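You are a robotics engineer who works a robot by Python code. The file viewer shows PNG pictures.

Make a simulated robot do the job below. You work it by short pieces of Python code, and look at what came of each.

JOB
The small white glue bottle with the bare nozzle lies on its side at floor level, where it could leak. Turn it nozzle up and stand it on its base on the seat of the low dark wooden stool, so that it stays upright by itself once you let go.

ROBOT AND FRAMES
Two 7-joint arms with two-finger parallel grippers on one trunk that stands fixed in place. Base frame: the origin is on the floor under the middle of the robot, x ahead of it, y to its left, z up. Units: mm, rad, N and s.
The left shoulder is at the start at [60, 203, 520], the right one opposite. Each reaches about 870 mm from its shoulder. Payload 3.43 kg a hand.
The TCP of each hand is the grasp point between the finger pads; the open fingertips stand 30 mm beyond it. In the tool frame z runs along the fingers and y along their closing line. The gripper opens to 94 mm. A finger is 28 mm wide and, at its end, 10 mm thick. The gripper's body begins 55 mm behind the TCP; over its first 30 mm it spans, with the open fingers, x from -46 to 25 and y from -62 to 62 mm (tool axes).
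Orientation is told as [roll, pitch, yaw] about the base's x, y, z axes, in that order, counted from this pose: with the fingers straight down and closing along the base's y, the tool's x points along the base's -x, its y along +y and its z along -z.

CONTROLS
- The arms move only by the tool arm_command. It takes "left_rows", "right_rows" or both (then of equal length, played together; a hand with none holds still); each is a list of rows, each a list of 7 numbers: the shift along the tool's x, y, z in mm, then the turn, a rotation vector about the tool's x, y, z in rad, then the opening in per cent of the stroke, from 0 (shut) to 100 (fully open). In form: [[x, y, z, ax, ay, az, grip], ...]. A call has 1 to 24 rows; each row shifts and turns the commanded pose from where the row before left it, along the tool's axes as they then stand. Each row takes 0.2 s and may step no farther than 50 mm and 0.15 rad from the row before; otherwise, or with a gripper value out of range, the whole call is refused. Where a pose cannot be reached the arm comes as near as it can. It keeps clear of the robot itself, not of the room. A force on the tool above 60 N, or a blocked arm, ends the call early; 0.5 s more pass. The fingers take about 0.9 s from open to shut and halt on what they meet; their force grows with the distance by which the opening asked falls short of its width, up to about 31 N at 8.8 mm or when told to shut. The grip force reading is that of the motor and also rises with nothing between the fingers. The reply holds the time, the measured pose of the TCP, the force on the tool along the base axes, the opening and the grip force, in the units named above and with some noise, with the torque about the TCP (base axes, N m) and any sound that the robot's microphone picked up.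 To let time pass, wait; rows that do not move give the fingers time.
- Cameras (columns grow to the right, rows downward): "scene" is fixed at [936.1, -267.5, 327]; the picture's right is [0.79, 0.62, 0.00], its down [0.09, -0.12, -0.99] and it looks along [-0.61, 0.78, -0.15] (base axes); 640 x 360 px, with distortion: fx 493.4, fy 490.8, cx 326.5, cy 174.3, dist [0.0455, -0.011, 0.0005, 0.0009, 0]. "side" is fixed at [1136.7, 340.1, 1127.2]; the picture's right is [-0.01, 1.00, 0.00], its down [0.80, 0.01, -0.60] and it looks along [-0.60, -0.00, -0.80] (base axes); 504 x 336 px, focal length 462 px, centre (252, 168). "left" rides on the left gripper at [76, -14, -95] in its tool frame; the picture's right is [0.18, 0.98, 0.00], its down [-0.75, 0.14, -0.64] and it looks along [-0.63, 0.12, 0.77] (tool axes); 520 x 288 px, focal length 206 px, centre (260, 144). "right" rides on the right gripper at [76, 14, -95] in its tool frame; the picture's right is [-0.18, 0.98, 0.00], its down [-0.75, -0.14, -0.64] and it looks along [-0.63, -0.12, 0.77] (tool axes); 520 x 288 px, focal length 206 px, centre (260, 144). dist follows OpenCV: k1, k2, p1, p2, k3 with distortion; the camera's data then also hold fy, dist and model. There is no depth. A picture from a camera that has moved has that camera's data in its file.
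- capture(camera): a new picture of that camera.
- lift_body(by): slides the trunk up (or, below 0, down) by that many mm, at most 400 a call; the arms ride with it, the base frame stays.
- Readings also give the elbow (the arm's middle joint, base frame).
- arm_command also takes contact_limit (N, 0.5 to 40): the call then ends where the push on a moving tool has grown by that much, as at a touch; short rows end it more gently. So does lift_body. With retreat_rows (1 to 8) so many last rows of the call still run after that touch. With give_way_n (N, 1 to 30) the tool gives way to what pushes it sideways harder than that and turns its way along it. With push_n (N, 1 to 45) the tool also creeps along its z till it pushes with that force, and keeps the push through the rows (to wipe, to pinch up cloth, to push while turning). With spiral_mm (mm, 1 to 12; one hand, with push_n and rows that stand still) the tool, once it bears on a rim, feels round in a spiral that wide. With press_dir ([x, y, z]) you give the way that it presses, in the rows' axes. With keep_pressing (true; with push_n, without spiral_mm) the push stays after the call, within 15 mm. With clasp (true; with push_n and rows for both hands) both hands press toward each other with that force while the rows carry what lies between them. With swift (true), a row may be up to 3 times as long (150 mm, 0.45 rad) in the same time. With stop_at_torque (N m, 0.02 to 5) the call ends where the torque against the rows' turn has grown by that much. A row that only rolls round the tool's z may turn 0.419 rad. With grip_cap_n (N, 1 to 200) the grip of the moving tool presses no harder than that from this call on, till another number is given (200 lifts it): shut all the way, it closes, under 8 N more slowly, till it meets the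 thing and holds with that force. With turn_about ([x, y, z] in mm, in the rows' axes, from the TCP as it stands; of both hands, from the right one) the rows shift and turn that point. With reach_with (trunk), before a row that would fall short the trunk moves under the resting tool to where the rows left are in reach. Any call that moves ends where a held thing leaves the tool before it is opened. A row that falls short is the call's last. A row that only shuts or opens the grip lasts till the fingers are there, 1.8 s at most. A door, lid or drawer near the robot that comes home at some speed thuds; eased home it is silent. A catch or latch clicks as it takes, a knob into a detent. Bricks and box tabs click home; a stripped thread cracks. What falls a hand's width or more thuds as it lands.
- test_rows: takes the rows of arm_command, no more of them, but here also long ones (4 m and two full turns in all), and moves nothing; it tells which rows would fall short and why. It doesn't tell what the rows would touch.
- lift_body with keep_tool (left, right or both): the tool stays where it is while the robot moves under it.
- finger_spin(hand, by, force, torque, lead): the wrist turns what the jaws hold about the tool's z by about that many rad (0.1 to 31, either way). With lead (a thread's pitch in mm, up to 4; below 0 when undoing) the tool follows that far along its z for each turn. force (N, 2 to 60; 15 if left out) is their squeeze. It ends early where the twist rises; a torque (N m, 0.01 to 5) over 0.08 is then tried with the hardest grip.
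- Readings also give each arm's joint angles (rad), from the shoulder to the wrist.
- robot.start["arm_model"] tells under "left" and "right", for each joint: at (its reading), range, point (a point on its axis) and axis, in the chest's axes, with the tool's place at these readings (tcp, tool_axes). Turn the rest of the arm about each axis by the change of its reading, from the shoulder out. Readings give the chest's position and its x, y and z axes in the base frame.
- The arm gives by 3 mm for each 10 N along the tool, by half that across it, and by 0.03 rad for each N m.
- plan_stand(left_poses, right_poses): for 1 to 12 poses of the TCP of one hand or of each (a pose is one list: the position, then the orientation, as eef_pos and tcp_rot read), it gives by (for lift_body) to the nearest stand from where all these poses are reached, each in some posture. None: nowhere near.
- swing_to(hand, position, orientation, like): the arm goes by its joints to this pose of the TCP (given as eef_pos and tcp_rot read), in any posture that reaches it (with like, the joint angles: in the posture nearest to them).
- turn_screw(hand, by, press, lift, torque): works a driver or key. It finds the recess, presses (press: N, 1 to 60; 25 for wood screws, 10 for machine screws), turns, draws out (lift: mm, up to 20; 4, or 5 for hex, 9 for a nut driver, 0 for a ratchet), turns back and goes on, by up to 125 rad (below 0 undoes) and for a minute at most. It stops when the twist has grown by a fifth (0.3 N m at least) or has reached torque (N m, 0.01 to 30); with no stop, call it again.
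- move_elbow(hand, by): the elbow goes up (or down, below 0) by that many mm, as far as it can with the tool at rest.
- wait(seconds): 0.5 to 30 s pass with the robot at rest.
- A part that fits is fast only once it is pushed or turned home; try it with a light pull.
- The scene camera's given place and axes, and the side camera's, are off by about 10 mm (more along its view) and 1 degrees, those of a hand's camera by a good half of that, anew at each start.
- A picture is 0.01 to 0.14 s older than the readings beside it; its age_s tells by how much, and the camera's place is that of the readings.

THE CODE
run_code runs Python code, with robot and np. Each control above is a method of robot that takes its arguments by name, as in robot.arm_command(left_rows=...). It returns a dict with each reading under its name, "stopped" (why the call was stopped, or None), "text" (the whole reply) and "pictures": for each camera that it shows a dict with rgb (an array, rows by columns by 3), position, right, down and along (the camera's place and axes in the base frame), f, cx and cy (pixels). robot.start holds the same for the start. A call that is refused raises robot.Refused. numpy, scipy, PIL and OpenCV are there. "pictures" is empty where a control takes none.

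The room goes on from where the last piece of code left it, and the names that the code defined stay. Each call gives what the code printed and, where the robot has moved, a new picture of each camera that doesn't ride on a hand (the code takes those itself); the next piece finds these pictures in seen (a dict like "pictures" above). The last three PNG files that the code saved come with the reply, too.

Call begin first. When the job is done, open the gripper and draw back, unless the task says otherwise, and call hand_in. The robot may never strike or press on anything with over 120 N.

Request:
begin()

```text
The code runs in /workdir/runs/start0.
clock: 0.0
left_eef_pos: [183.6, 573.0, 275.4]
left_tcp_rot: [-0.002, 0.003, -0.001]
left_ft_force: [0.1, -0.2, -0.2]
left_wrist_torque: [-0.02, 0.0, -0.03]
left_grip_width: 93.7
left_grip_force: 0.1
left_joint angles: [1.183, 0.34, -0.07, 2.105, -0.239, 0.372, -1.037]
left_elbow: [113.6, 439.3, 764.0]
right_eef_pos: [525.8, -0.4, 290.3]
right_tcp_rot: [-0.003, 0.002, 0.001]
right_ft_force: [0.6, 0.3, -0.2]
right_wrist_torque: [-0.04, 0.01, 0.02]
right_grip_width: 94.2
right_grip_force: 0.0
right_joint angles: [-0.564, 0.997, -0.269, 1.625, -0.154, 0.681, 0.525]
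right_elbow: [320.6, -107.4, 722.0]
trunk travel left (down, up): [-75.0, 175.0]
chest position: [1.9, 2.6, 519.0]
chest axes: [[1.0, 0.0, -0.002], [0.0, 1.0, -0.0019], [0.002, 0.0019, 1.0]]
at 0 s; pictures: scene, side
```

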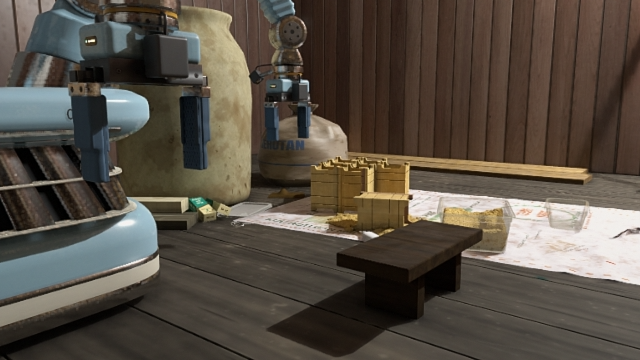

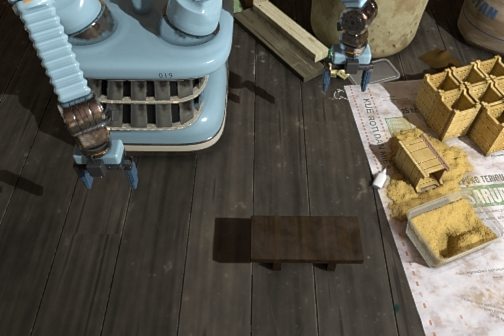

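```python
from PIL import Image
import numpy as np, cv2
print(robot.start.keys())
P=robot.start['pictures']
for k,v in P.items():
    print(k,{a:b for a,b in v.items() if a!='rgb'})
def sv(rgb,name,box=None,s=1):
    im=Image.fromarray(np.asarray(rgb).astype(np.uint8))
    if box: im=im.crop(box)
    im=im.resize((int(im.width*s),int(im.height*s)),Image.BICUBIC)
    im.save(name)
sv(P['side']['rgb'],'a.png',(300,100,504,300),5)
sv(P['scene']['rgb'],'b.png',(280,150,540,330),4)
r=robot.capture(camera='left')
print({a:b for a,b in r['pictures']['left'].items() if a!='rgb'})
sv(r['pictures']['left']['rgb'],'c.png',None,2)
print(robot.start['arm_model'])
```

```text
dict_keys(['stopped', 'text', 'clock', 'left_eef_pos', 'left_tcp_rot', 'left_ft_force', 'left_wrist_torque', 'left_grip_width', 'left_grip_force', 'left_joint angles', 'left_elbow', 'right_eef_pos', 'right_tcp_rot', 'right_ft_force', 'right_wrist_torque', 'right_grip_width', 'right_grip_force', 'right_joint angles', 'right_elbow', 'trunk travel left (down, up)', 'chest position', 'chest axes', 'pictures', 'arm_model'])
scene {'position': array([ 936.1, -267.5,  327. ]), 'right': array([0.786 , 0.6183, 0.    ]), 'down': array([ 0.0947, -0.1204, -0.9882]), 'along': array([-0.611 ,  0.7767, -0.1532]), 'f': 493.4, 'cx': 326.5, 'cy': 174.3, 'fy': 490.8, 'dist': array([ 0.0455, -0.011 ,  0.0005,  0.0009,  0.    ]), 'model': 'radial', 'age_s': 0.04}
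right {'position': array([449.6,  15.6, 384.5]), 'right': array([ 0.1856,  0.9826, -0.0017]), 'down': array([ 0.7537, -0.1411,  0.6419]), 'along': array([ 0.6305, -0.1205, -0.7668]), 'f': 205.8, 'cx': 260.0, 'cy': 144.0, 'age_s': 0.046}
left {'position': array([106.8, 560.2, 368.8]), 'right': array([-0.1827,  0.9832, -0.0017]), 'down': array([0.7534, 0.1412, 0.6422]), 'along': array([ 0.6317,  0.116 , -0.7665]), 'f': 205.8, 'cx': 260.0, 'cy': 144.0, 'age_s': 0.028}
side {'position': array([1136.7,  340.1, 1127.2]), 'right': array([-0.0068,  1.    ,  0.    ]), 'down': array([ 0.7971,  0.0054, -0.6038]), 'along': array([-0.6038, -0.0041, -0.7971]), 'f': 461.6, 'cx': 252.0, 'cy': 168.0, 'age_s': 0.035}
{'position': array([106.8, 560.2, 368.8]), 'right': array([-0.1827,  0.9832, -0.0017]), 'down': array([0.7534, 0.1412, 0.6422]), 'along': array([ 0.6317,  0.116 , -0.7665]), 'f': 205.8, 'cx': 260.0, 'cy': 144.0, 'age_s': 0.028}
{'left': {'at': [1.18246, 0.34016, -0.06981, 2.10557, -0.23859, 0.37245, -1.03638], 'range': [[-2.25147, 2.25147], [-1.46608, 2.05949], [-2.56563, 2.56563], [0.03491, 2.56563], [-2.86234, 2.86234], [-2.00713, 2.00713], [-3.00197, 3.00197]], 'point': [[59.2, 146.6, -150.6], [58.9, 201.8, 1.6], [71.8, 264.8, 82.0], [112.4, 438.5, 247.0], [140.9, 503.3, 165.8], [181.4, 571.3, -34.5], [181.7, 571.5, -104.5]], 'axis': [[-0.0019, 0.3411, 0.94], [-0.9253, 0.3559, -0.131], [-0.1248, -0.6119, -0.781], [-0.9481, 0.3057, -0.0881], [-0.1882, -0.3157, 0.93], [-0.8605, 0.5094, -0.0012], [-0.0031, -0.0028, 1.0]], 'slides': [False, False, False, False, False, False, False], 'tcp': [182.1, 571.9, -239.5], 'tool_axes': [[-1.0, 0.0, -0.0031], [0.0, 1.0, 0.0028], [0.0031, 0.0028, -1.0]]}, 'right': {'at': [-0.56409, 0.99728, -0.26861, 1.62438, -0.15324, 0.68085, 0.52604],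 'range': [[-2.25147, 2.25147], [-1.46608, 2.05949], [-2.56563, 2.56563], [0.03491, 2.56563], [-2.86234, 2.86234], [-2.00713, 2.00713], [-3.00197, 3.00197]], 'point': [[59.2, -148.0, -151.1], [58.9, -203.8, 0.8], [131.9, -179.7, 69.3], [323.5, -111.2, 202.2], [405.9, -69.8, 146.5], [523.6, -1.2, -20.3], [523.9, -1.0, -90.3]], 'axis': [[0.0019, 0.3447, -0.9387], [-0.5352, 0.7933, 0.2902], [0.7085, 0.2345, 0.6656], [-0.394, 0.9139, 0.0973], [0.5467, 0.3182, -0.7745], [-0.5022, 0.8647, 0.0008], [0.0031, 0.0027, -1.0]], 'slides': [False, False, False, False, False, False, False], 'tcp': [524.3, -0.7, -225.3], 'tool_axes': [[-1.0, 0.0, -0.0031], [0.0, 1.0, 0.0027], [0.0031, 0.0027, -1.0]]}}
at 0 s; pictures: a.png, b.png, c.png
```

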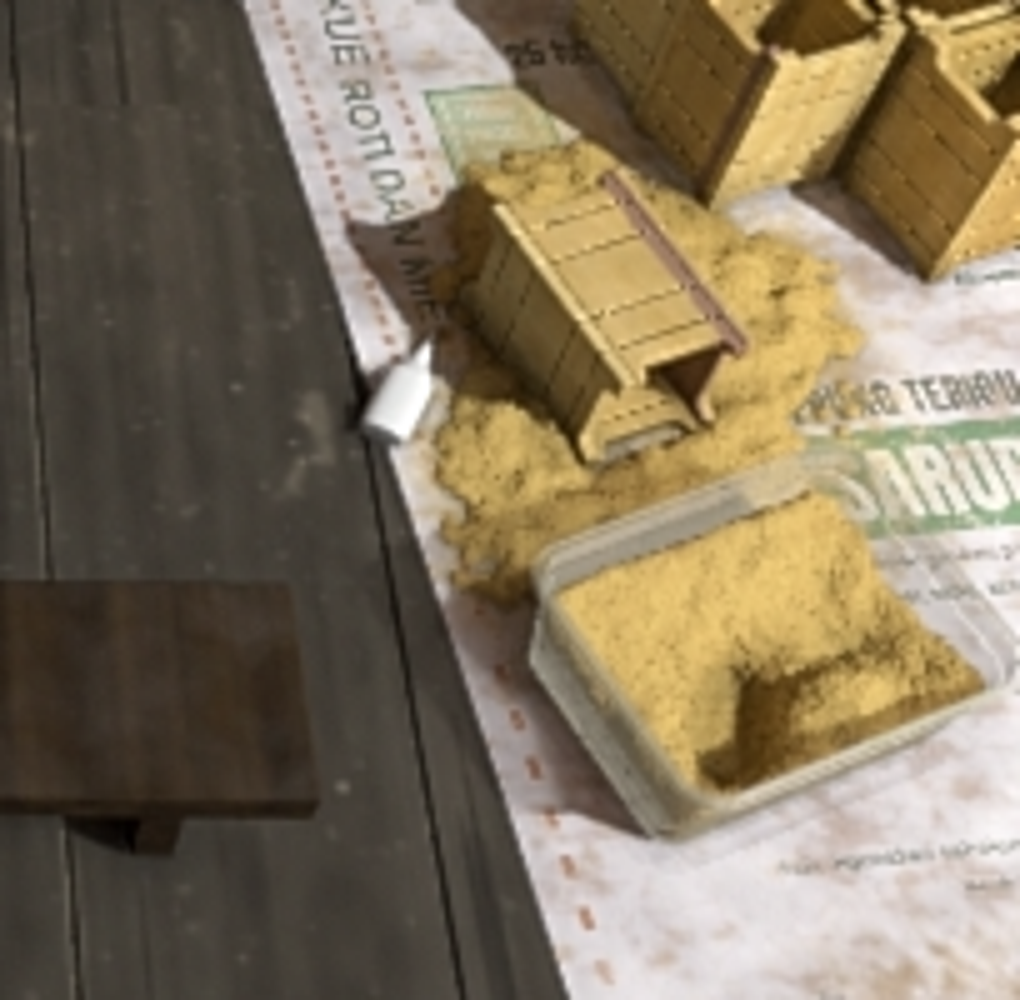

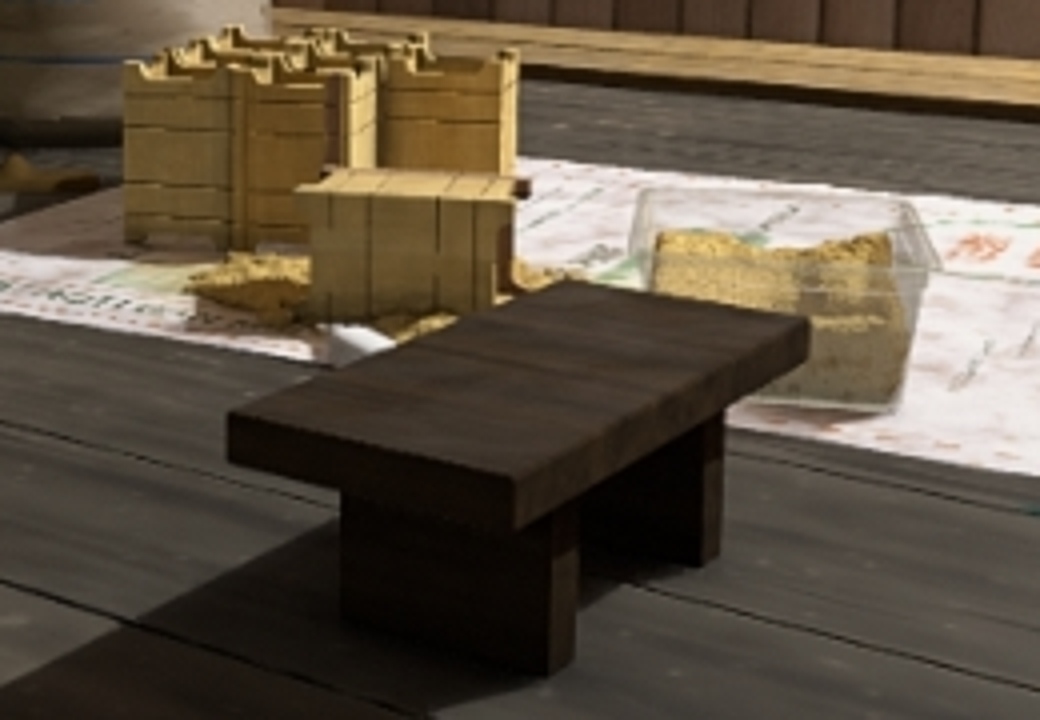

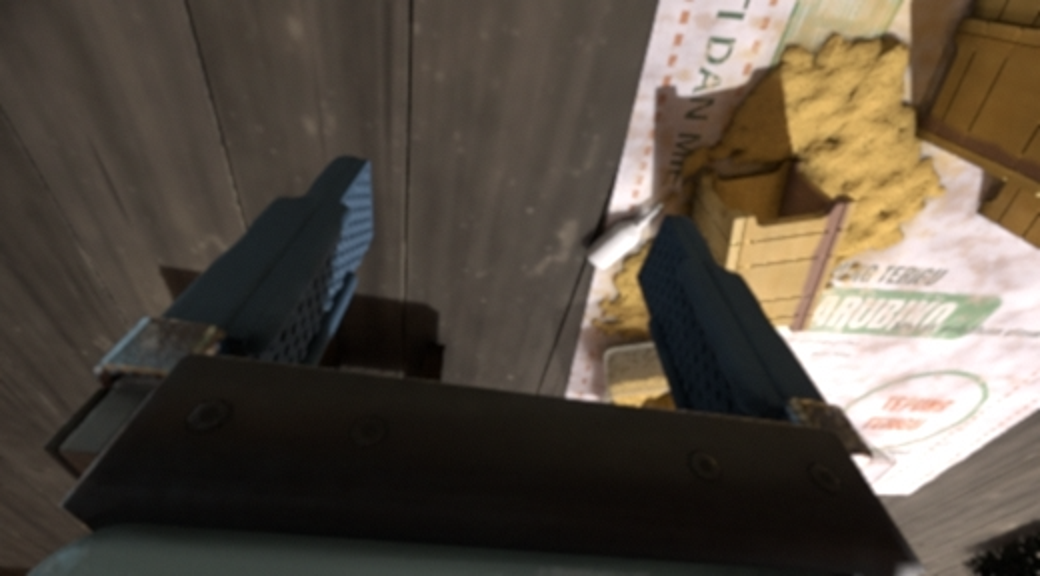

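```python
from scipy.spatial.transform import Rotation as Rot
def ray(c,u,v):
    if 'dist' in c:
        K=np.array([[c['f'],0,c['cx']],[0,c['fy'],c['cy']],[0,0,1]])
        x,y=cv2.undistortPoints(np.array([[[u,v]]],float),K,np.array(c['dist']))[0,0]
    else:
        x=(u-c['cx'])/c['f'];y=(v-c['cy'])/c['f']
    d=np.array(c['along'])+x*np.array(c['right'])+y*np.array(c['down'])
    return np.array(c['position'],float),d/np.linalg.norm(d)
def onz(c,u,v,z):
    o,d=ray(c,u,v); return o+d*(z-o[2])/d[2]
def tri(*obs):
    A=np.zeros((3,3));b=np.zeros(3);R=[]
    for c,u,v in obs:
        o,d=ray(c,u,v);M=np.eye(3)-np.outer(d,d);A+=M;b+=M@o;R.append((o,M))
    p=np.linalg.solve(A,b)
    return p,[round(float(np.linalg.norm(M@(p-o))),1) for o,M in R]
def proj(c,p):
    q=np.array(p,float)-c['position'];z=q@c['along'];x=q@c['right']/z;y=q@c['down']/z
    if 'dist' in c:
        k=c['dist'];r2=x*x+y*y;f=1+k[0]*r2+k[1]*r2*r2
        return np.array([c['cx']+c['f']*x*f,c['cy']+c['fy']*y*f])
    return np.array([c['cx']+c['f']*x,c['cy']+c['f']*y])
np.set_printoptions(precision=3,suppress=True)
S=P['side'];C=P['scene'];L=r['pictures']['left']
print('tip',onz(S,300+430/5,100+342/5,12),onz(L,661/2,205/2,12))
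print('base',onz(S,300+383/5,100+432/5,12),onz(L,594/2,258/2,12))
# stool corners
print(tri((S,363.5,260.5),(C,280+810/4,150+318/4)))
print(tri((S,358.5,216.5),(C,280+565/4,150+281/4)))
print(tri((S,251,260.5),(C,280+515/4,150+477/4)))
print(tri((S,252,216.5),(C,280+228/4,150+412/4)))
print('box top', tri((S,300+498/5,100+207/5),(C,280+298/4,150+189/4)))
sv(P['side']['rgb'],'a.png',None,2.5)
sv(P['scene']['rgb'],'b.png',None,2)
sv(P['right']['rgb'],'c.png',None,2)
```

```text
tip [290.7   740.251  12.   ] [272.822 729.067  12.   ]
base [357.358 701.408  12.   ] [345.338 684.076  12.   ]
(array([620.442, 610.4  ,  82.615]), [8.5, 8.5])
(array([492.86 , 615.235,  79.187]), [7.8, 7.8])
(array([622.207, 331.44 ,  83.801]), [9.3, 9.3])
(array([495.194, 332.186,  81.77 ]), [9.1, 9.1])
box top (array([217.373, 777.519,  64.992]), [9.2, 9.2])
at 0 s; pictures: a.png, b.png, c.png
```

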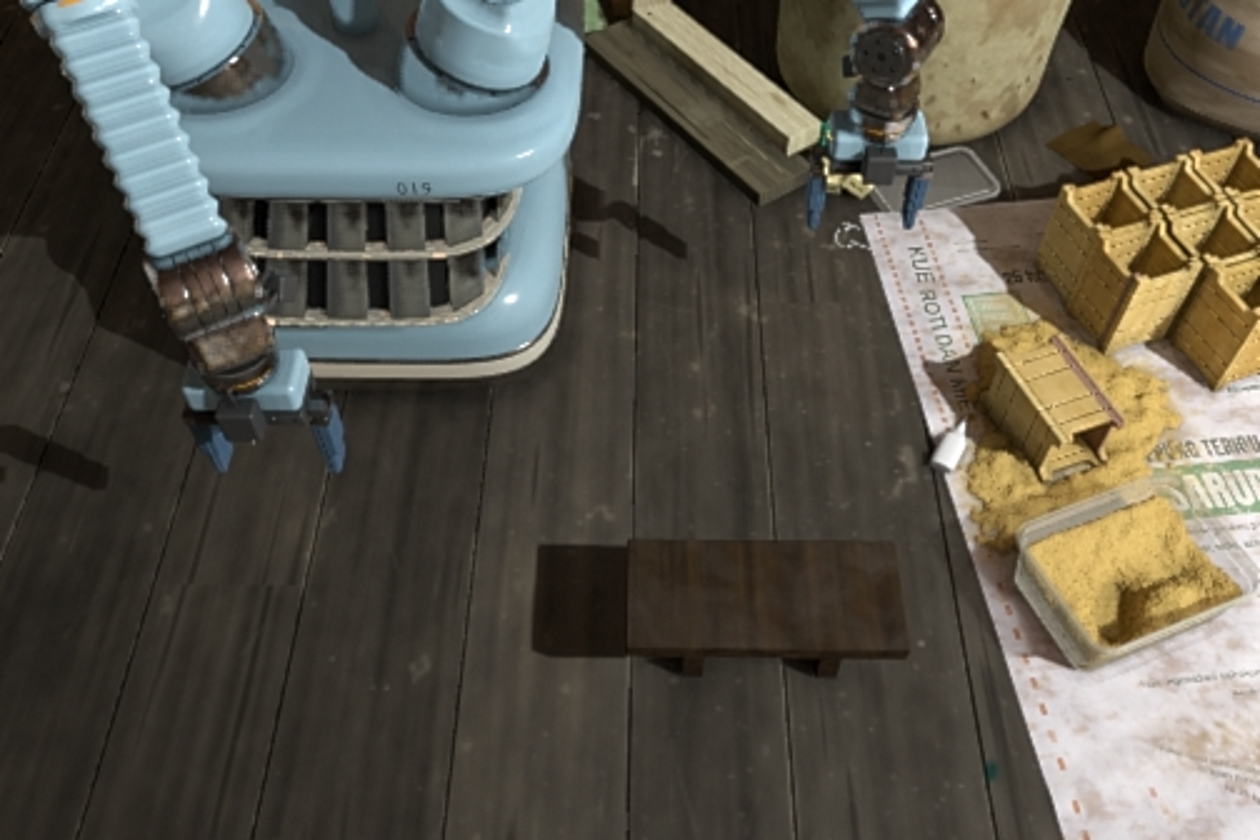

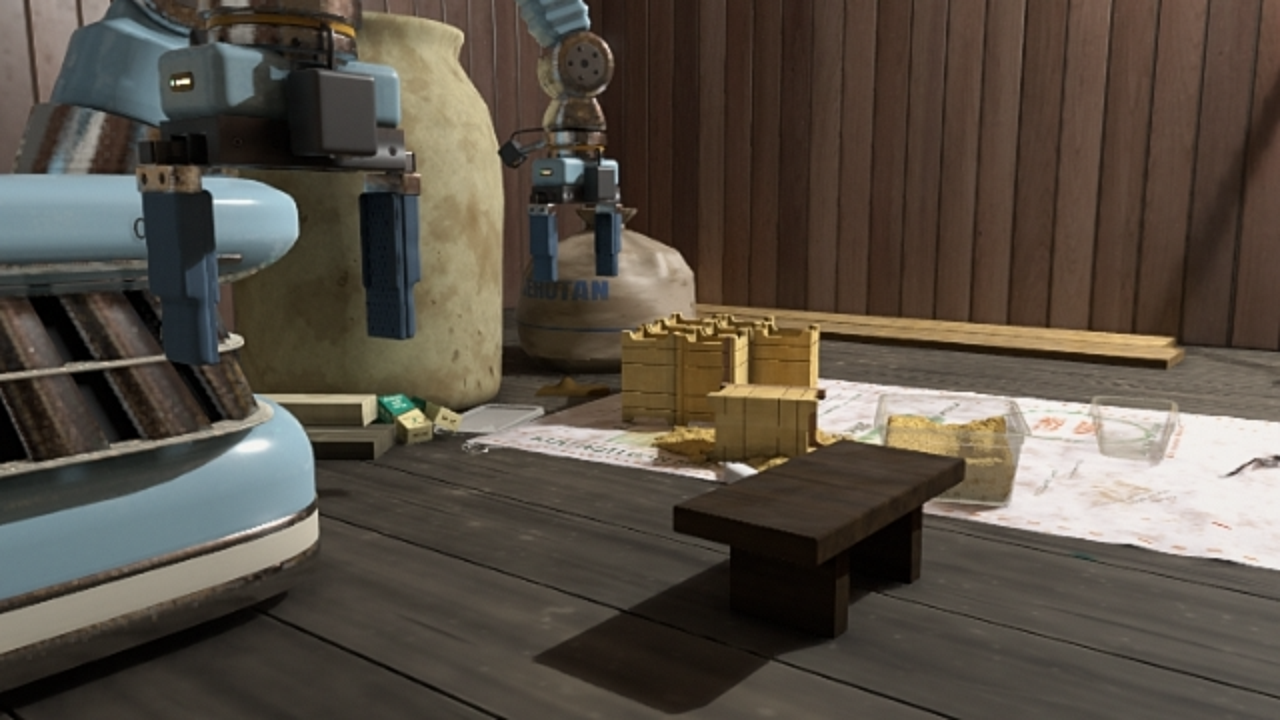

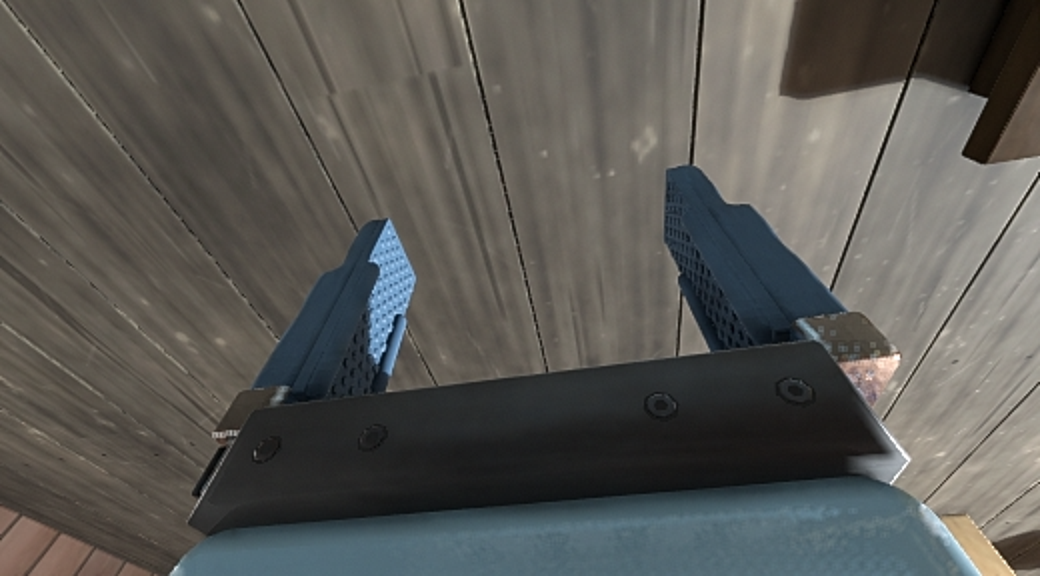

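```python
R0=np.diag([-1.,1,-1])
def Rof(rpy): return Rot.from_euler('xyz',rpy).as_matrix()@R0
def rpyof(R): return Rot.from_matrix(R@R0.T).as_euler('xyz')
st={'r':robot.start,'grip':100}
def pose():
    r=st['r'];return np.array(r['left_eef_pos'],float),Rof(r['left_tcp_rot'])
def mkrows(p0,Ra,p1,Rb,grip,step=30,astep=0.1):
    rv=Rot.from_matrix(Ra.T@Rb).as_rotvec()
    n=int(max(1,np.ceil(np.linalg.norm(p1-p0)/step),np.ceil(np.linalg.norm(rv)/astep)))
    rows=[];R=Ra.copy()
    for i in range(n):
        d=R.T@((p1-p0)/n)
        rows.append([*map(float,d),*map(float,rv/n),grip])
        R=R@Rot.from_rotvec(rv/n).as_matrix()
    return rows
def show(r):
    print({k:r[k] for k in ['stopped','clock','left_eef_pos','left_tcp_rot','left_ft_force','left_wrist_torque','left_grip_width','left_grip_force','left_joint angles','left_elbow'] if k in r})
def go(p1,Rb=None,grip=None,step=30,astep=0.1,quiet=False,**kw):
    p0,Ra=pose()
    if Rb is None: Rb=Ra
    if grip is not None: st['grip']=grip
    rows=mkrows(p0,Ra,np.array(p1,float),Rb,st['grip'],step,astep)
    for i in range(0,len(rows),24):
        r=robot.arm_command(left_rows=rows[i:i+24],**kw);st['r']=r
        if r['stopped']: break
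    if not quiet or r['stopped']: show(r)
    return r
def cap(name=None,s=2,cam='left',box=None):
    c=robot.capture(camera=cam)['pictures'][cam]
    if name: sv(c['rgb'],name,box,s)
    return c
r=go([300,660,200],Rof([0,0,-0.5]))
print(r['text'])
L1=cap('a.png')
```

```text
{'stopped': None, 'clock': 1.7, 'left_eef_pos': [300.1, 659.7, 200.1], 'left_tcp_rot': [-0.002, -0.002, -0.5], 'left_ft_force': [0.3, 0.4, 0.2], 'left_wrist_torque': [0.02, -0.01, 0.02], 'left_grip_width': 93.7, 'left_grip_force': 0.2, 'left_joint angles': [1.141, 0.742, 0.063, 1.531, -0.36, 0.583, -1.328], 'left_elbow': [168.8, 502.0, 652.8]}
clock: 1.7
left_eef_pos: [300.1, 659.7, 200.1]
left_tcp_rot: [-0.002, -0.002, -0.5]
left_ft_force: [0.3, 0.4, 0.2]
left_wrist_torque: [0.02, -0.01, 0.02]
left_grip_width: 93.7
left_grip_force: 0.2
left_joint angles: [1.141, 0.742, 0.063, 1.531, -0.36, 0.583, -1.328]
left_elbow: [168.8, 502.0, 652.8]
right_eef_pos: [525.6, -0.7, 290.4]
right_tcp_rot: [-0.003, 0.002, 0.001]
right_ft_force: [-0.5, 1.1, -0.1]
right_wrist_torque: [0.03, 0.02, 0.02]
right_grip_width: 94.2
right_grip_force: 0.1
right_joint angles: [-0.564, 0.997, -0.269, 1.627, -0.154, 0.681, 0.525]
right_elbow: [320.6, -107.4, 722.0]
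left joints allow a turn about the tool's z of: [2.094, -5.411]
trunk travel left (down, up): [-75.0, 175.0]
chest position: [2.0, 2.7, 519.1]
chest axes: [[1.0, 0.0001, -0.0023], [-0.0001, 1.0, -0.0022], [0.0023, 0.0022, 1.0]]
at 2 s; pictures: scene, side, a.png
```

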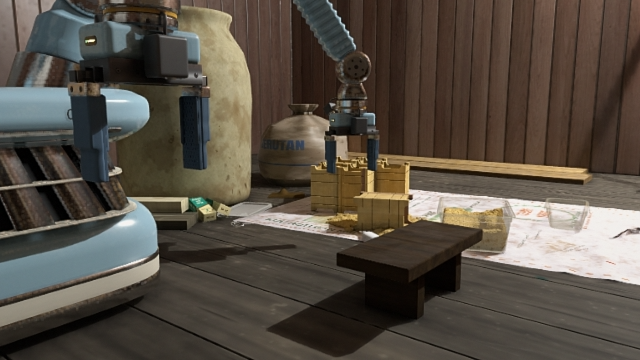

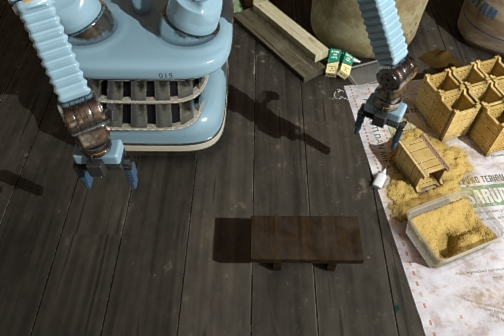

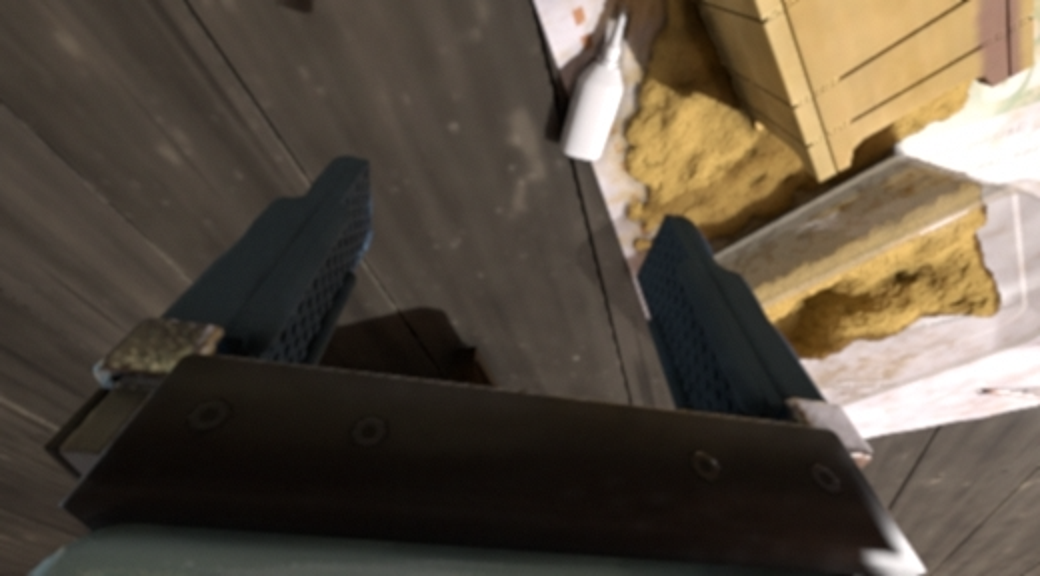

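```python
r=go([285,725,170],Rof([0,0.35,-0.5]))
L2=cap('a.png')
r=go([250,660,130],Rof([0,0.2,0.0]))
L3=cap('b.png')
```

```text
{'stopped': None, 'clock': 3.6, 'left_eef_pos': [283.6, 724.9, 173.6], 'left_tcp_rot': [0.003, 0.352, -0.496], 'left_ft_force': [-0.4, 0.5, 0.6], 'left_wrist_torque': [0.02, -0.02, 0.0], 'left_grip_width': 93.7, 'left_grip_force': 0.1, 'left_joint angles': [0.949, 0.956, -0.202, 1.213, -0.538, 0.757, -1.131], 'left_elbow': [227.6, 493.6, 593.6]}
{'stopped': None, 'clock': 5.4, 'left_eef_pos': [250.8, 660.1, 128.6], 'left_tcp_rot': [0.001, 0.197, -0.002], 'left_ft_force': [-0.1, -0.3, -0.9], 'left_wrist_torque': [0.01, -0.01, -0.03], 'left_grip_width': 93.7, 'left_grip_force': 0.1, 'left_joint angles': [1.014, 0.925, -0.19, 1.443, -0.333, 0.576, -0.819], 'left_elbow': [213.4, 504.5, 598.2]}
at 5 s; pictures: scene, side, a.png, b.png
```

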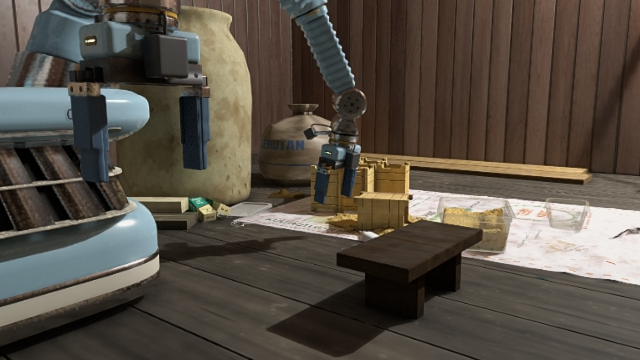

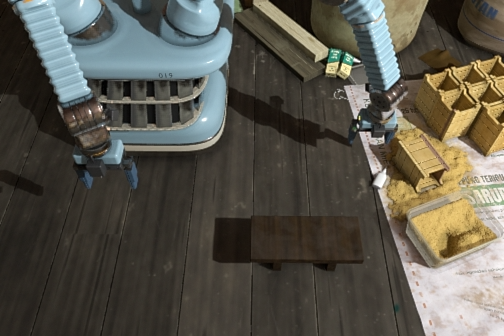

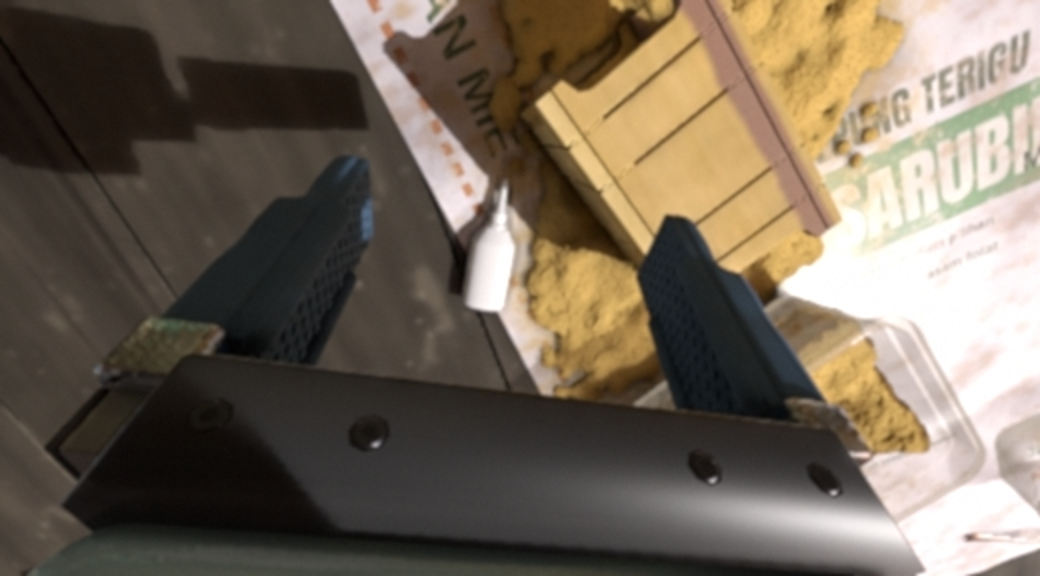

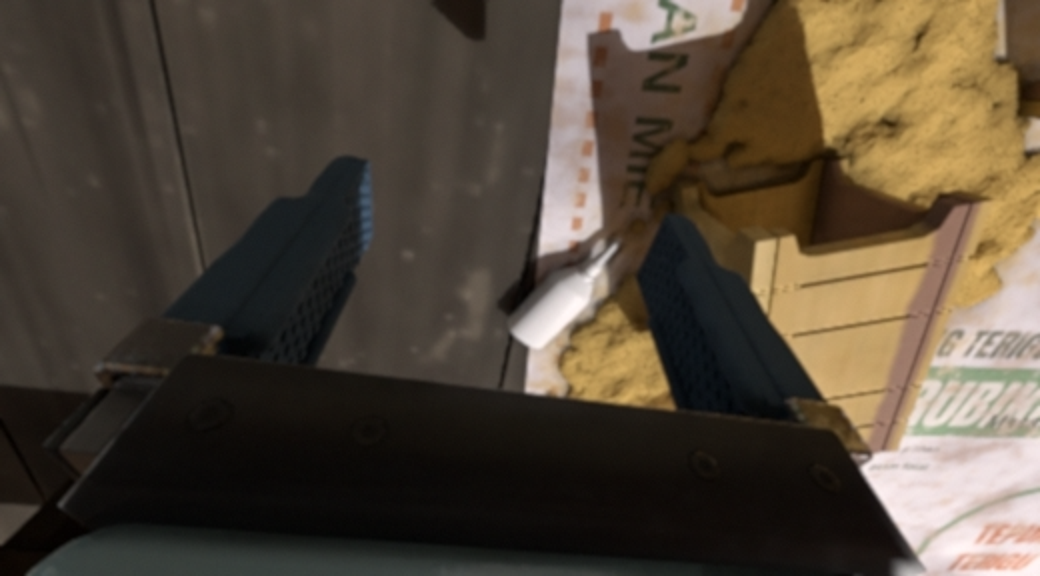

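```python
def crop(c,box,name,s=8):
    from PIL import ImageDraw
    im=Image.fromarray(np.asarray(c['rgb']).astype(np.uint8)).crop(box)
    im=im.resize((im.width*s,im.height*s),Image.BICUBIC)
    d=ImageDraw.Draw(im)
    for x in range((box[0]+9)//10*10,box[2],10):
        d.line([((x-box[0])*s,0),((x-box[0])*s,8)],fill=(0,255,0));d.text(((x-box[0])*s+2,10),str(x),fill=(0,255,0))
    for y in range((box[1]+9)//10*10,box[3],10):
        d.line([(0,(y-box[1])*s),(8,(y-box[1])*s)],fill=(0,255,0));d.text((10,(y-box[1])*s-5),str(y),fill=(0,255,0))
    im.save(name)
crop(L1,(260,0,380,100),'a.png')
crop(L2,(210,30,330,170),'b.png')
crop(L3,(240,90,400,190),'c.png')
```

```text
at 5 s; pictures: a.png, b.png, c.png
```

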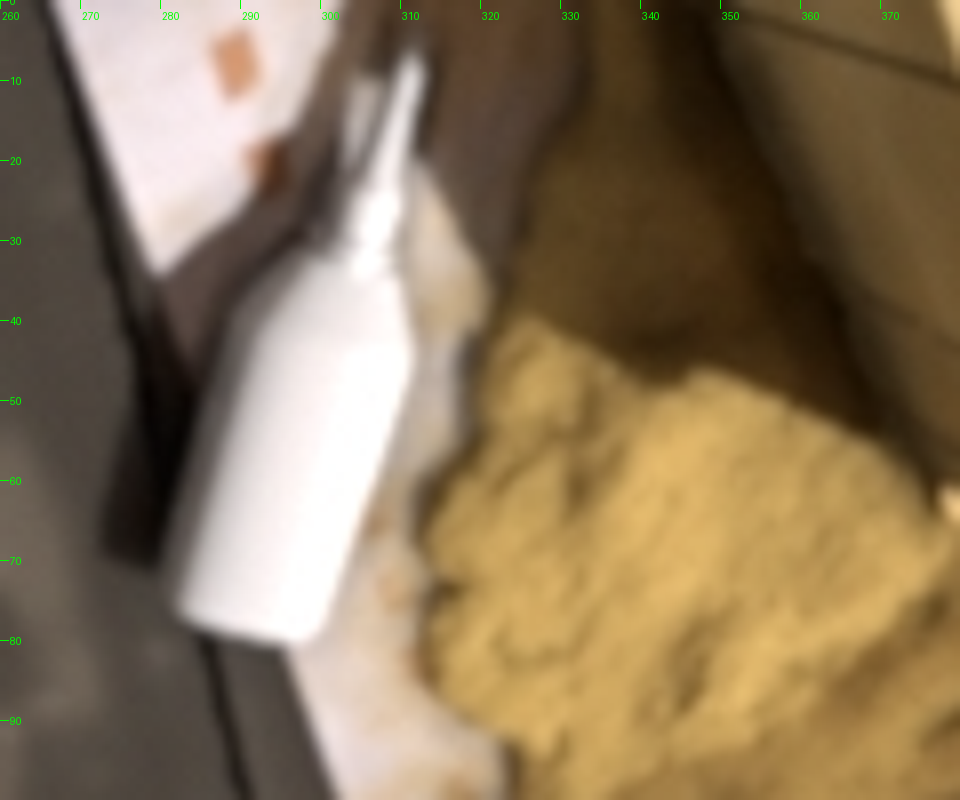

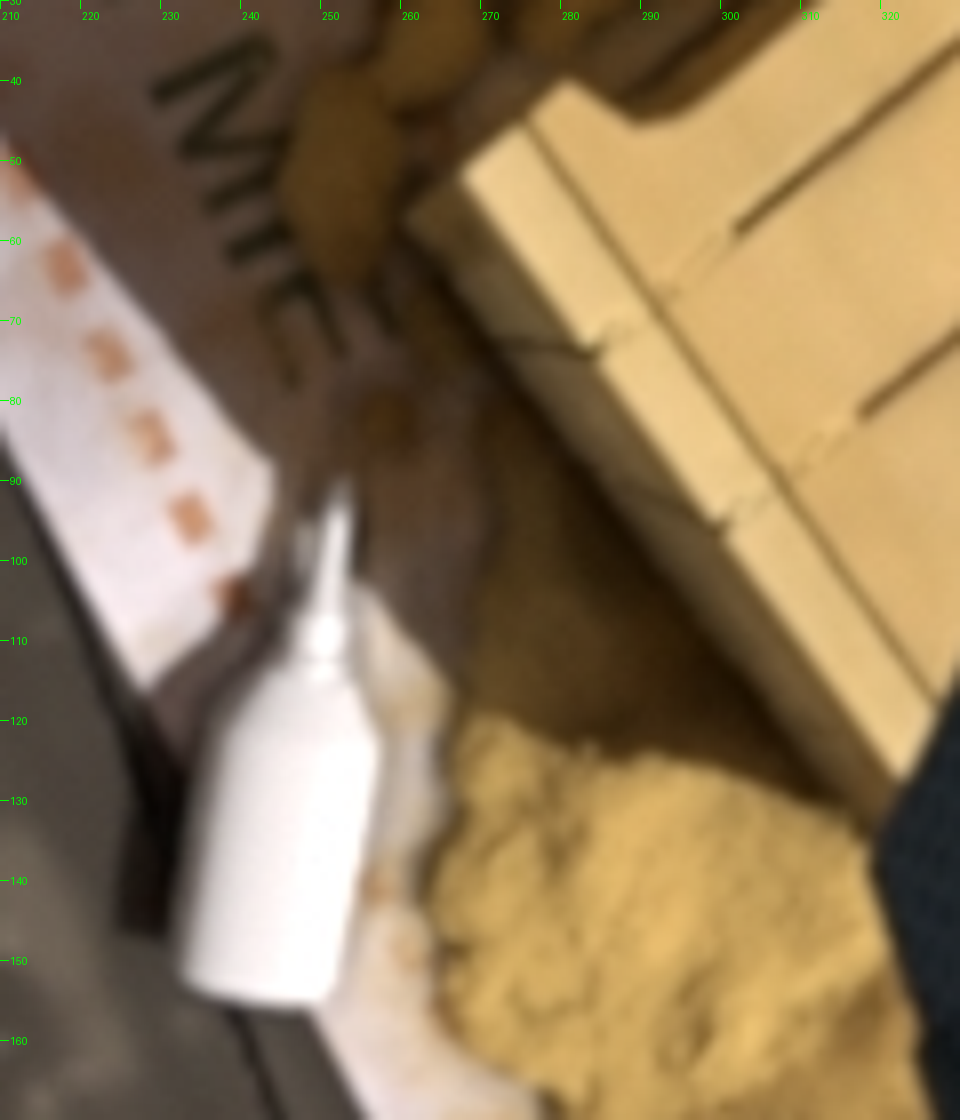

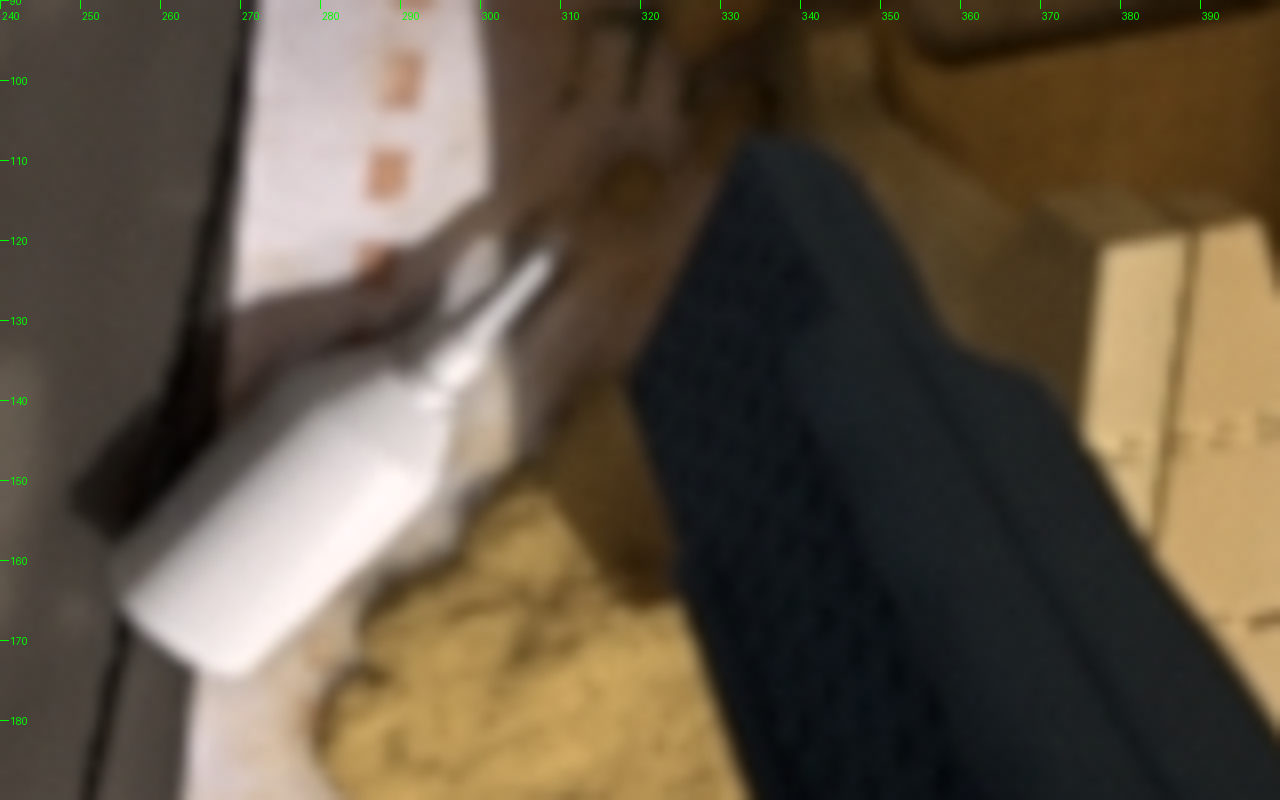

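```python
print('tip',tri((L1,312,5),(L2,253.3,89),(L3,310.5,119)))
print('neck',tri((L1,304.5,31),(L2,249.3,112),(L3,293,138)))
print('base',tri((L1,289.5,76.5),(L2,241,152.5),(L3,262.5,167.5)))
print('box corner',tri((L2,268,52),(L3,377.5,120.5)))
print('box corner2',tri((L2,280.5,39.5),(L3,397,117)))
print('dash',tri((L1,289.5,8),(L2,233.7,95),(L3,288.5,111.5)))
for z in (13,):
  for c,pts in ((L1,[(312,5),(280,72),(300,78),(288,40),(312,44)]),(L2,[(253.3,89),(231,150),(251,154),(235.5,121),(257.5,123)]),(L3,[(310.5,119),(253.5,161),(271,174),(277,136),(295,150)])):
    print([onz(c,u,v,z).round(1) for u,v in pts])
print('sawdust edge',[onz(L2,u,v,2).round(1) for u,v in [(266,120),(265,130),(262,140),(263,150),(267,160)]])
for z in (80,90):print('box edge',z,[onz(L2,u,v,z).round(1) for u,v in [(268,52),(322,127),(420,113)]])
```

```text
tip (array([271.089, 730.703,  11.91 ]), [2.4, 2.2, 0.9])
neck (array([295.838, 716.193,  16.069]), [2.2, 1.2, 2.1])
base (array([345.026, 686.661,  16.701]), [2.1, 1.1, 1.0])
box corner (array([236.058, 752.768,  90.918]), [0.3, 0.3])
box corner2 (array([230.334, 765.772,  92.162]), [0.6, 0.6])
dash (array([268.645, 704.646,   5.501]), [2.5, 1.3, 1.3])
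[array([273.1, 731.5,  13. ]), array([336.5, 677.8,  13. ]), array([353.4, 702.4,  13. ]), array([300.4, 697.3,  13. ]), array([314.3, 725.2,  13. ])]
[array([268.7, 730.7,  13. ]), array([338. , 672.9,  13. ]), array([353.6, 697.6,  13. ]), array([300.7, 694. ,  13. ]), array([313.3, 721.3,  13. ])]
[array([270.7, 729.3,  13. ]), array([338.9, 672.9,  13. ]), array([356. , 699.6,  13. ]), array([298.7, 695.2,  13. ]), array([314.5, 722.1,  13. ])]
sawdust edge [array([316. , 733.8,   2. ]), array([329.6, 727.8,   2. ]), array([342.6, 718.9,   2. ]), array([358.2, 715.3,   2. ]), array([375.9, 715.9,   2. ])]
box edge 80 [array([235.4, 754.2,  80. ]), array([323.2, 786.8,  80. ]), array([344.1, 891.8,  80. ])]
box edge 90 [array([235.7, 753. ,  90. ]), array([319.3, 784. ,  90. ]), array([339.2, 884. ,  90. ])]
at 5 s; pictures: none, as the robot has not moved
```

```python
go([330,600,230],Rof([0,0.2,0.0]),quiet=True)
go([480,540,230],Rof([0,0.2,0.0]))
L4=cap('a.png')
go([540,420,230],Rof([0,0.3,0.0]))
L5=cap('b.png')
for th in (0,0.15,0.26):
    Rp=Rof([0,-(np.pi/2-th),0]);Rg=Rof([0,-th,-0.53])
    print(th,robot.plan_stand(left_poses=[[325,699,33,*rpyof(Rg)],[530,480,112,0,-(np.pi/2-th),0]])['text'])
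```

```text
{'stopped': None, 'clock': 8.5, 'left_eef_pos': [483.1, 541.3, 229.2], 'left_tcp_rot': [0.0, 0.204, 0.007], 'left_ft_force': [-0.5, 0.2, 1.1], 'left_wrist_torque': [0.02, -0.02, 0.02], 'left_grip_width': 93.7, 'left_grip_force': 0.0, 'left_joint angles': [0.531, 0.923, -0.199, 1.243, -0.293, 0.958, -0.44], 'left_elbow': [311.1, 411.3, 635.5]}
{'stopped': None, 'clock': 9.8, 'left_eef_pos': [538.2, 419.2, 232.1], 'left_tcp_rot': [-0.002, 0.298, 0.003], 'left_ft_force': [-0.4, 0.5, -0.5], 'left_wrist_torque': [0.0, 0.01, 0.03], 'left_grip_width': 93.7, 'left_grip_force': 0.1, 'left_joint angles': [0.298, 1.019, -0.208, 1.204, -0.286, 1.086, -0.213], 'left_elbow': [353.3, 345.3, 626.6]}
0 by: 0.0
0.15 by: None
0.26 by: None
at 10 s; pictures: scene, side, a.png, b.png
```

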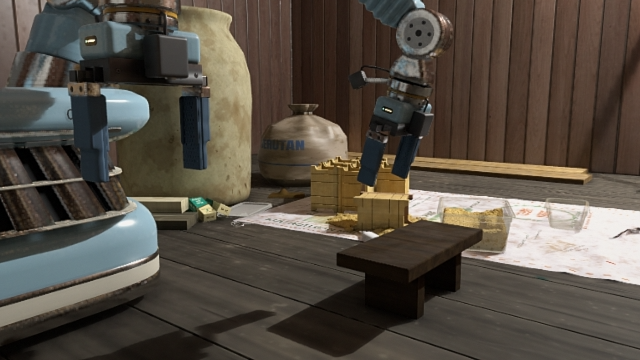

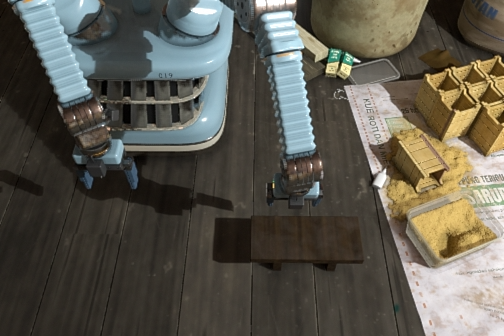

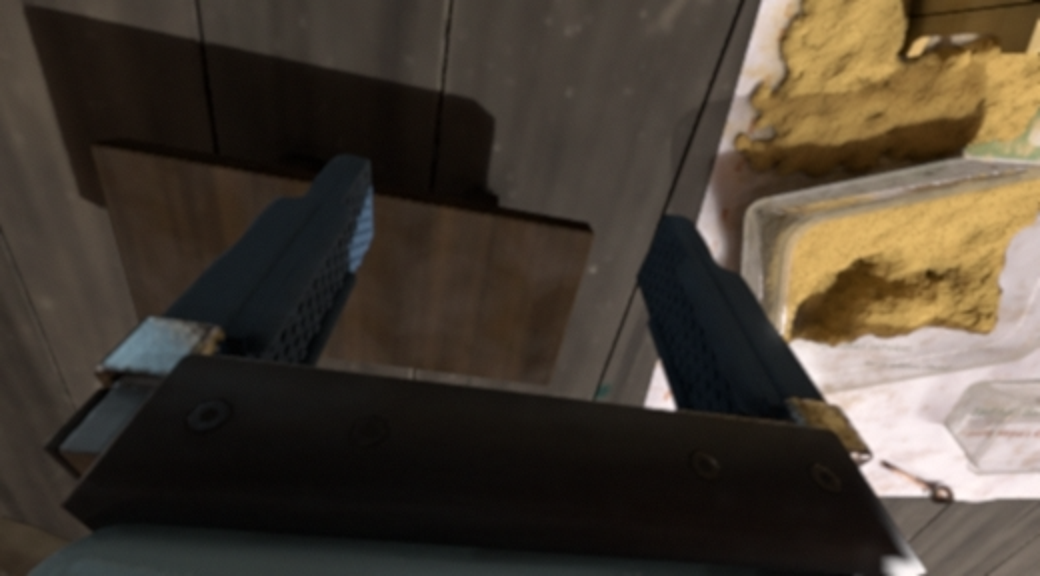

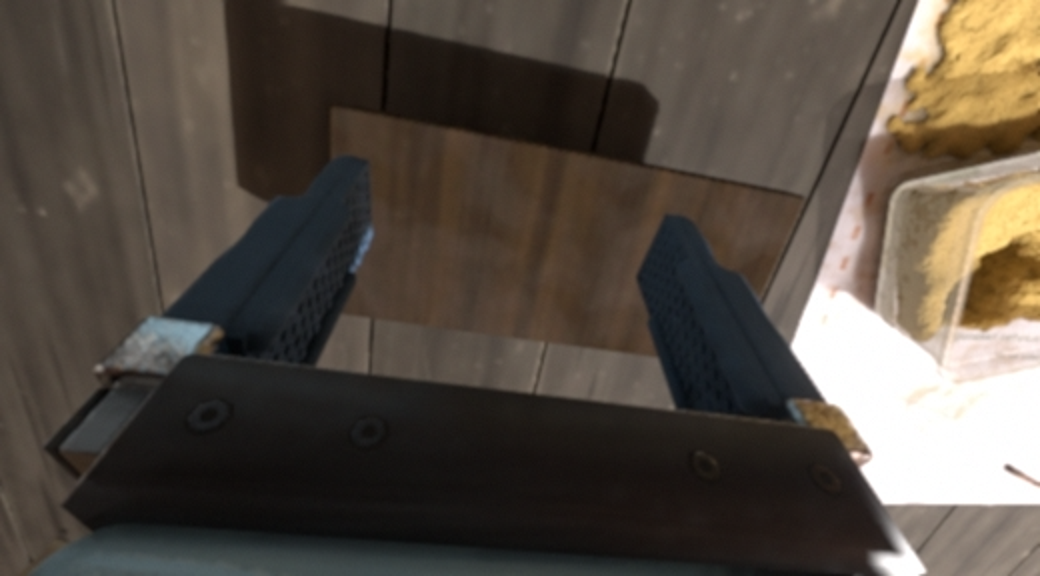

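```python
print(tri((L4,93/2,147/2),(L5,331/2,107/2)))
print(tri((L4,593/2,233/2),(L5,803/2,197/2)))
print(onz(L4,548/2,384/2,100))
for th in (0,0.1,0.15,0.26,0.5):
    Rg=Rof([0,-th,-0.53])
    a=robot.plan_stand(left_poses=[[325,699,33,*rpyof(Rg)]])['text']
    out=[]
    for (x,y,yaw) in ((520,480,0),(520,560,0),(520,400,0),(520,480,0.4),(550,570,-1.57),(550,370,1.57)):
        out.append(robot.plan_stand(left_poses=[[x,y,125,0,-(np.pi/2-th),yaw]])['text'])
    print(th,a,out)
```

```text
(array([505.11 , 319.996, 102.938]), [0.5, 0.5])
(array([505.69 , 595.914, 101.966]), [0.7, 0.7])
[628.872 595.339 100.   ]
0 by: 0.0 ['by: 0.0', 'by: 0.0', 'by: 0.0', 'by: 0.0', 'by: None', 'by: None']
0.1 by: 0.0 ['by: 0.0', 'by: 0.0', 'by: 0.0', 'by: 0.0', 'by: None', 'by: 0.0']
0.15 by: None ['by: 0.0', 'by: 0.0', 'by: 0.0', 'by: 0.0', 'by: None', 'by: 0.0']
0.26 by: None ['by: 0.0', 'by: 0.0', 'by: 0.0', 'by: 0.0', 'by: None', 'by: 0.0']
0.5 by: None ['by: 0.0', 'by: 0.0', 'by: 0.0', 'by: 0.0', 'by: None', 'by: 0.0']
at 10 s; pictures: scene, side
```

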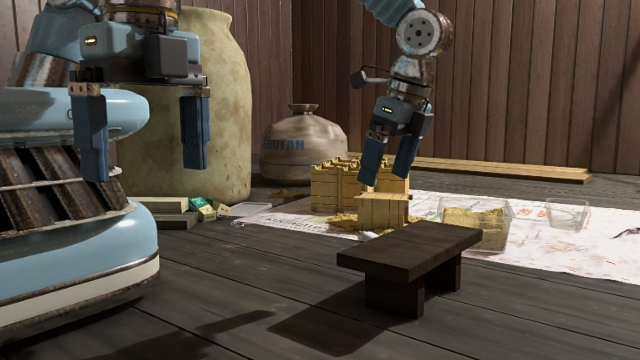

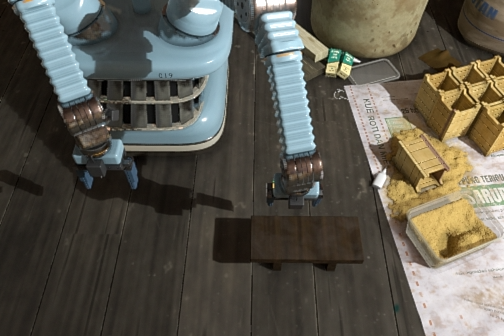

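```python
for th in (0.1,0.15,0.26):
    print(th,[robot.plan_stand(left_poses=[[325,699,z,*rpyof(Rof([0,-th,-0.53]))]])['text'] for z in (33,36,45,80)])
go([400,600,220],Rof([0,0.1,-0.3]),quiet=True)
Rg=Rof([0,-0.1,-0.53])
go([322,698,150],Rg)
p0,Ra=pose()
print(robot.test_rows(left_rows=mkrows(p0,Ra,np.array([323,698,34.]),Rg,50,20))['text'])
L6=cap('a.png')
```

```text
0.1 ['by: 0.0', 'by: 0.0', 'by: 0.0', 'by: 0.0']
0.15 ['by: None', 'by: 0.0', 'by: 0.0', 'by: 0.0']
0.26 ['by: None', 'by: None', 'by: 0.0', 'by: 0.0']
{'stopped': None, 'clock': 13.3, 'left_eef_pos': [320.5, 698.1, 151.3], 'left_tcp_rot': [0.001, -0.095, -0.525], 'left_ft_force': [0.4, 1.4, -0.1], 'left_wrist_torque': [0.02, 0.01, -0.02], 'left_grip_width': 93.7, 'left_grip_force': 0.1, 'left_joint angles': [1.232, 0.956, 0.169, 1.22, -0.291, 0.675, -1.496], 'left_elbow': [166.5, 525.8, 581.8]}
every row is in reach
at 13 s; pictures: scene, side, a.png
```

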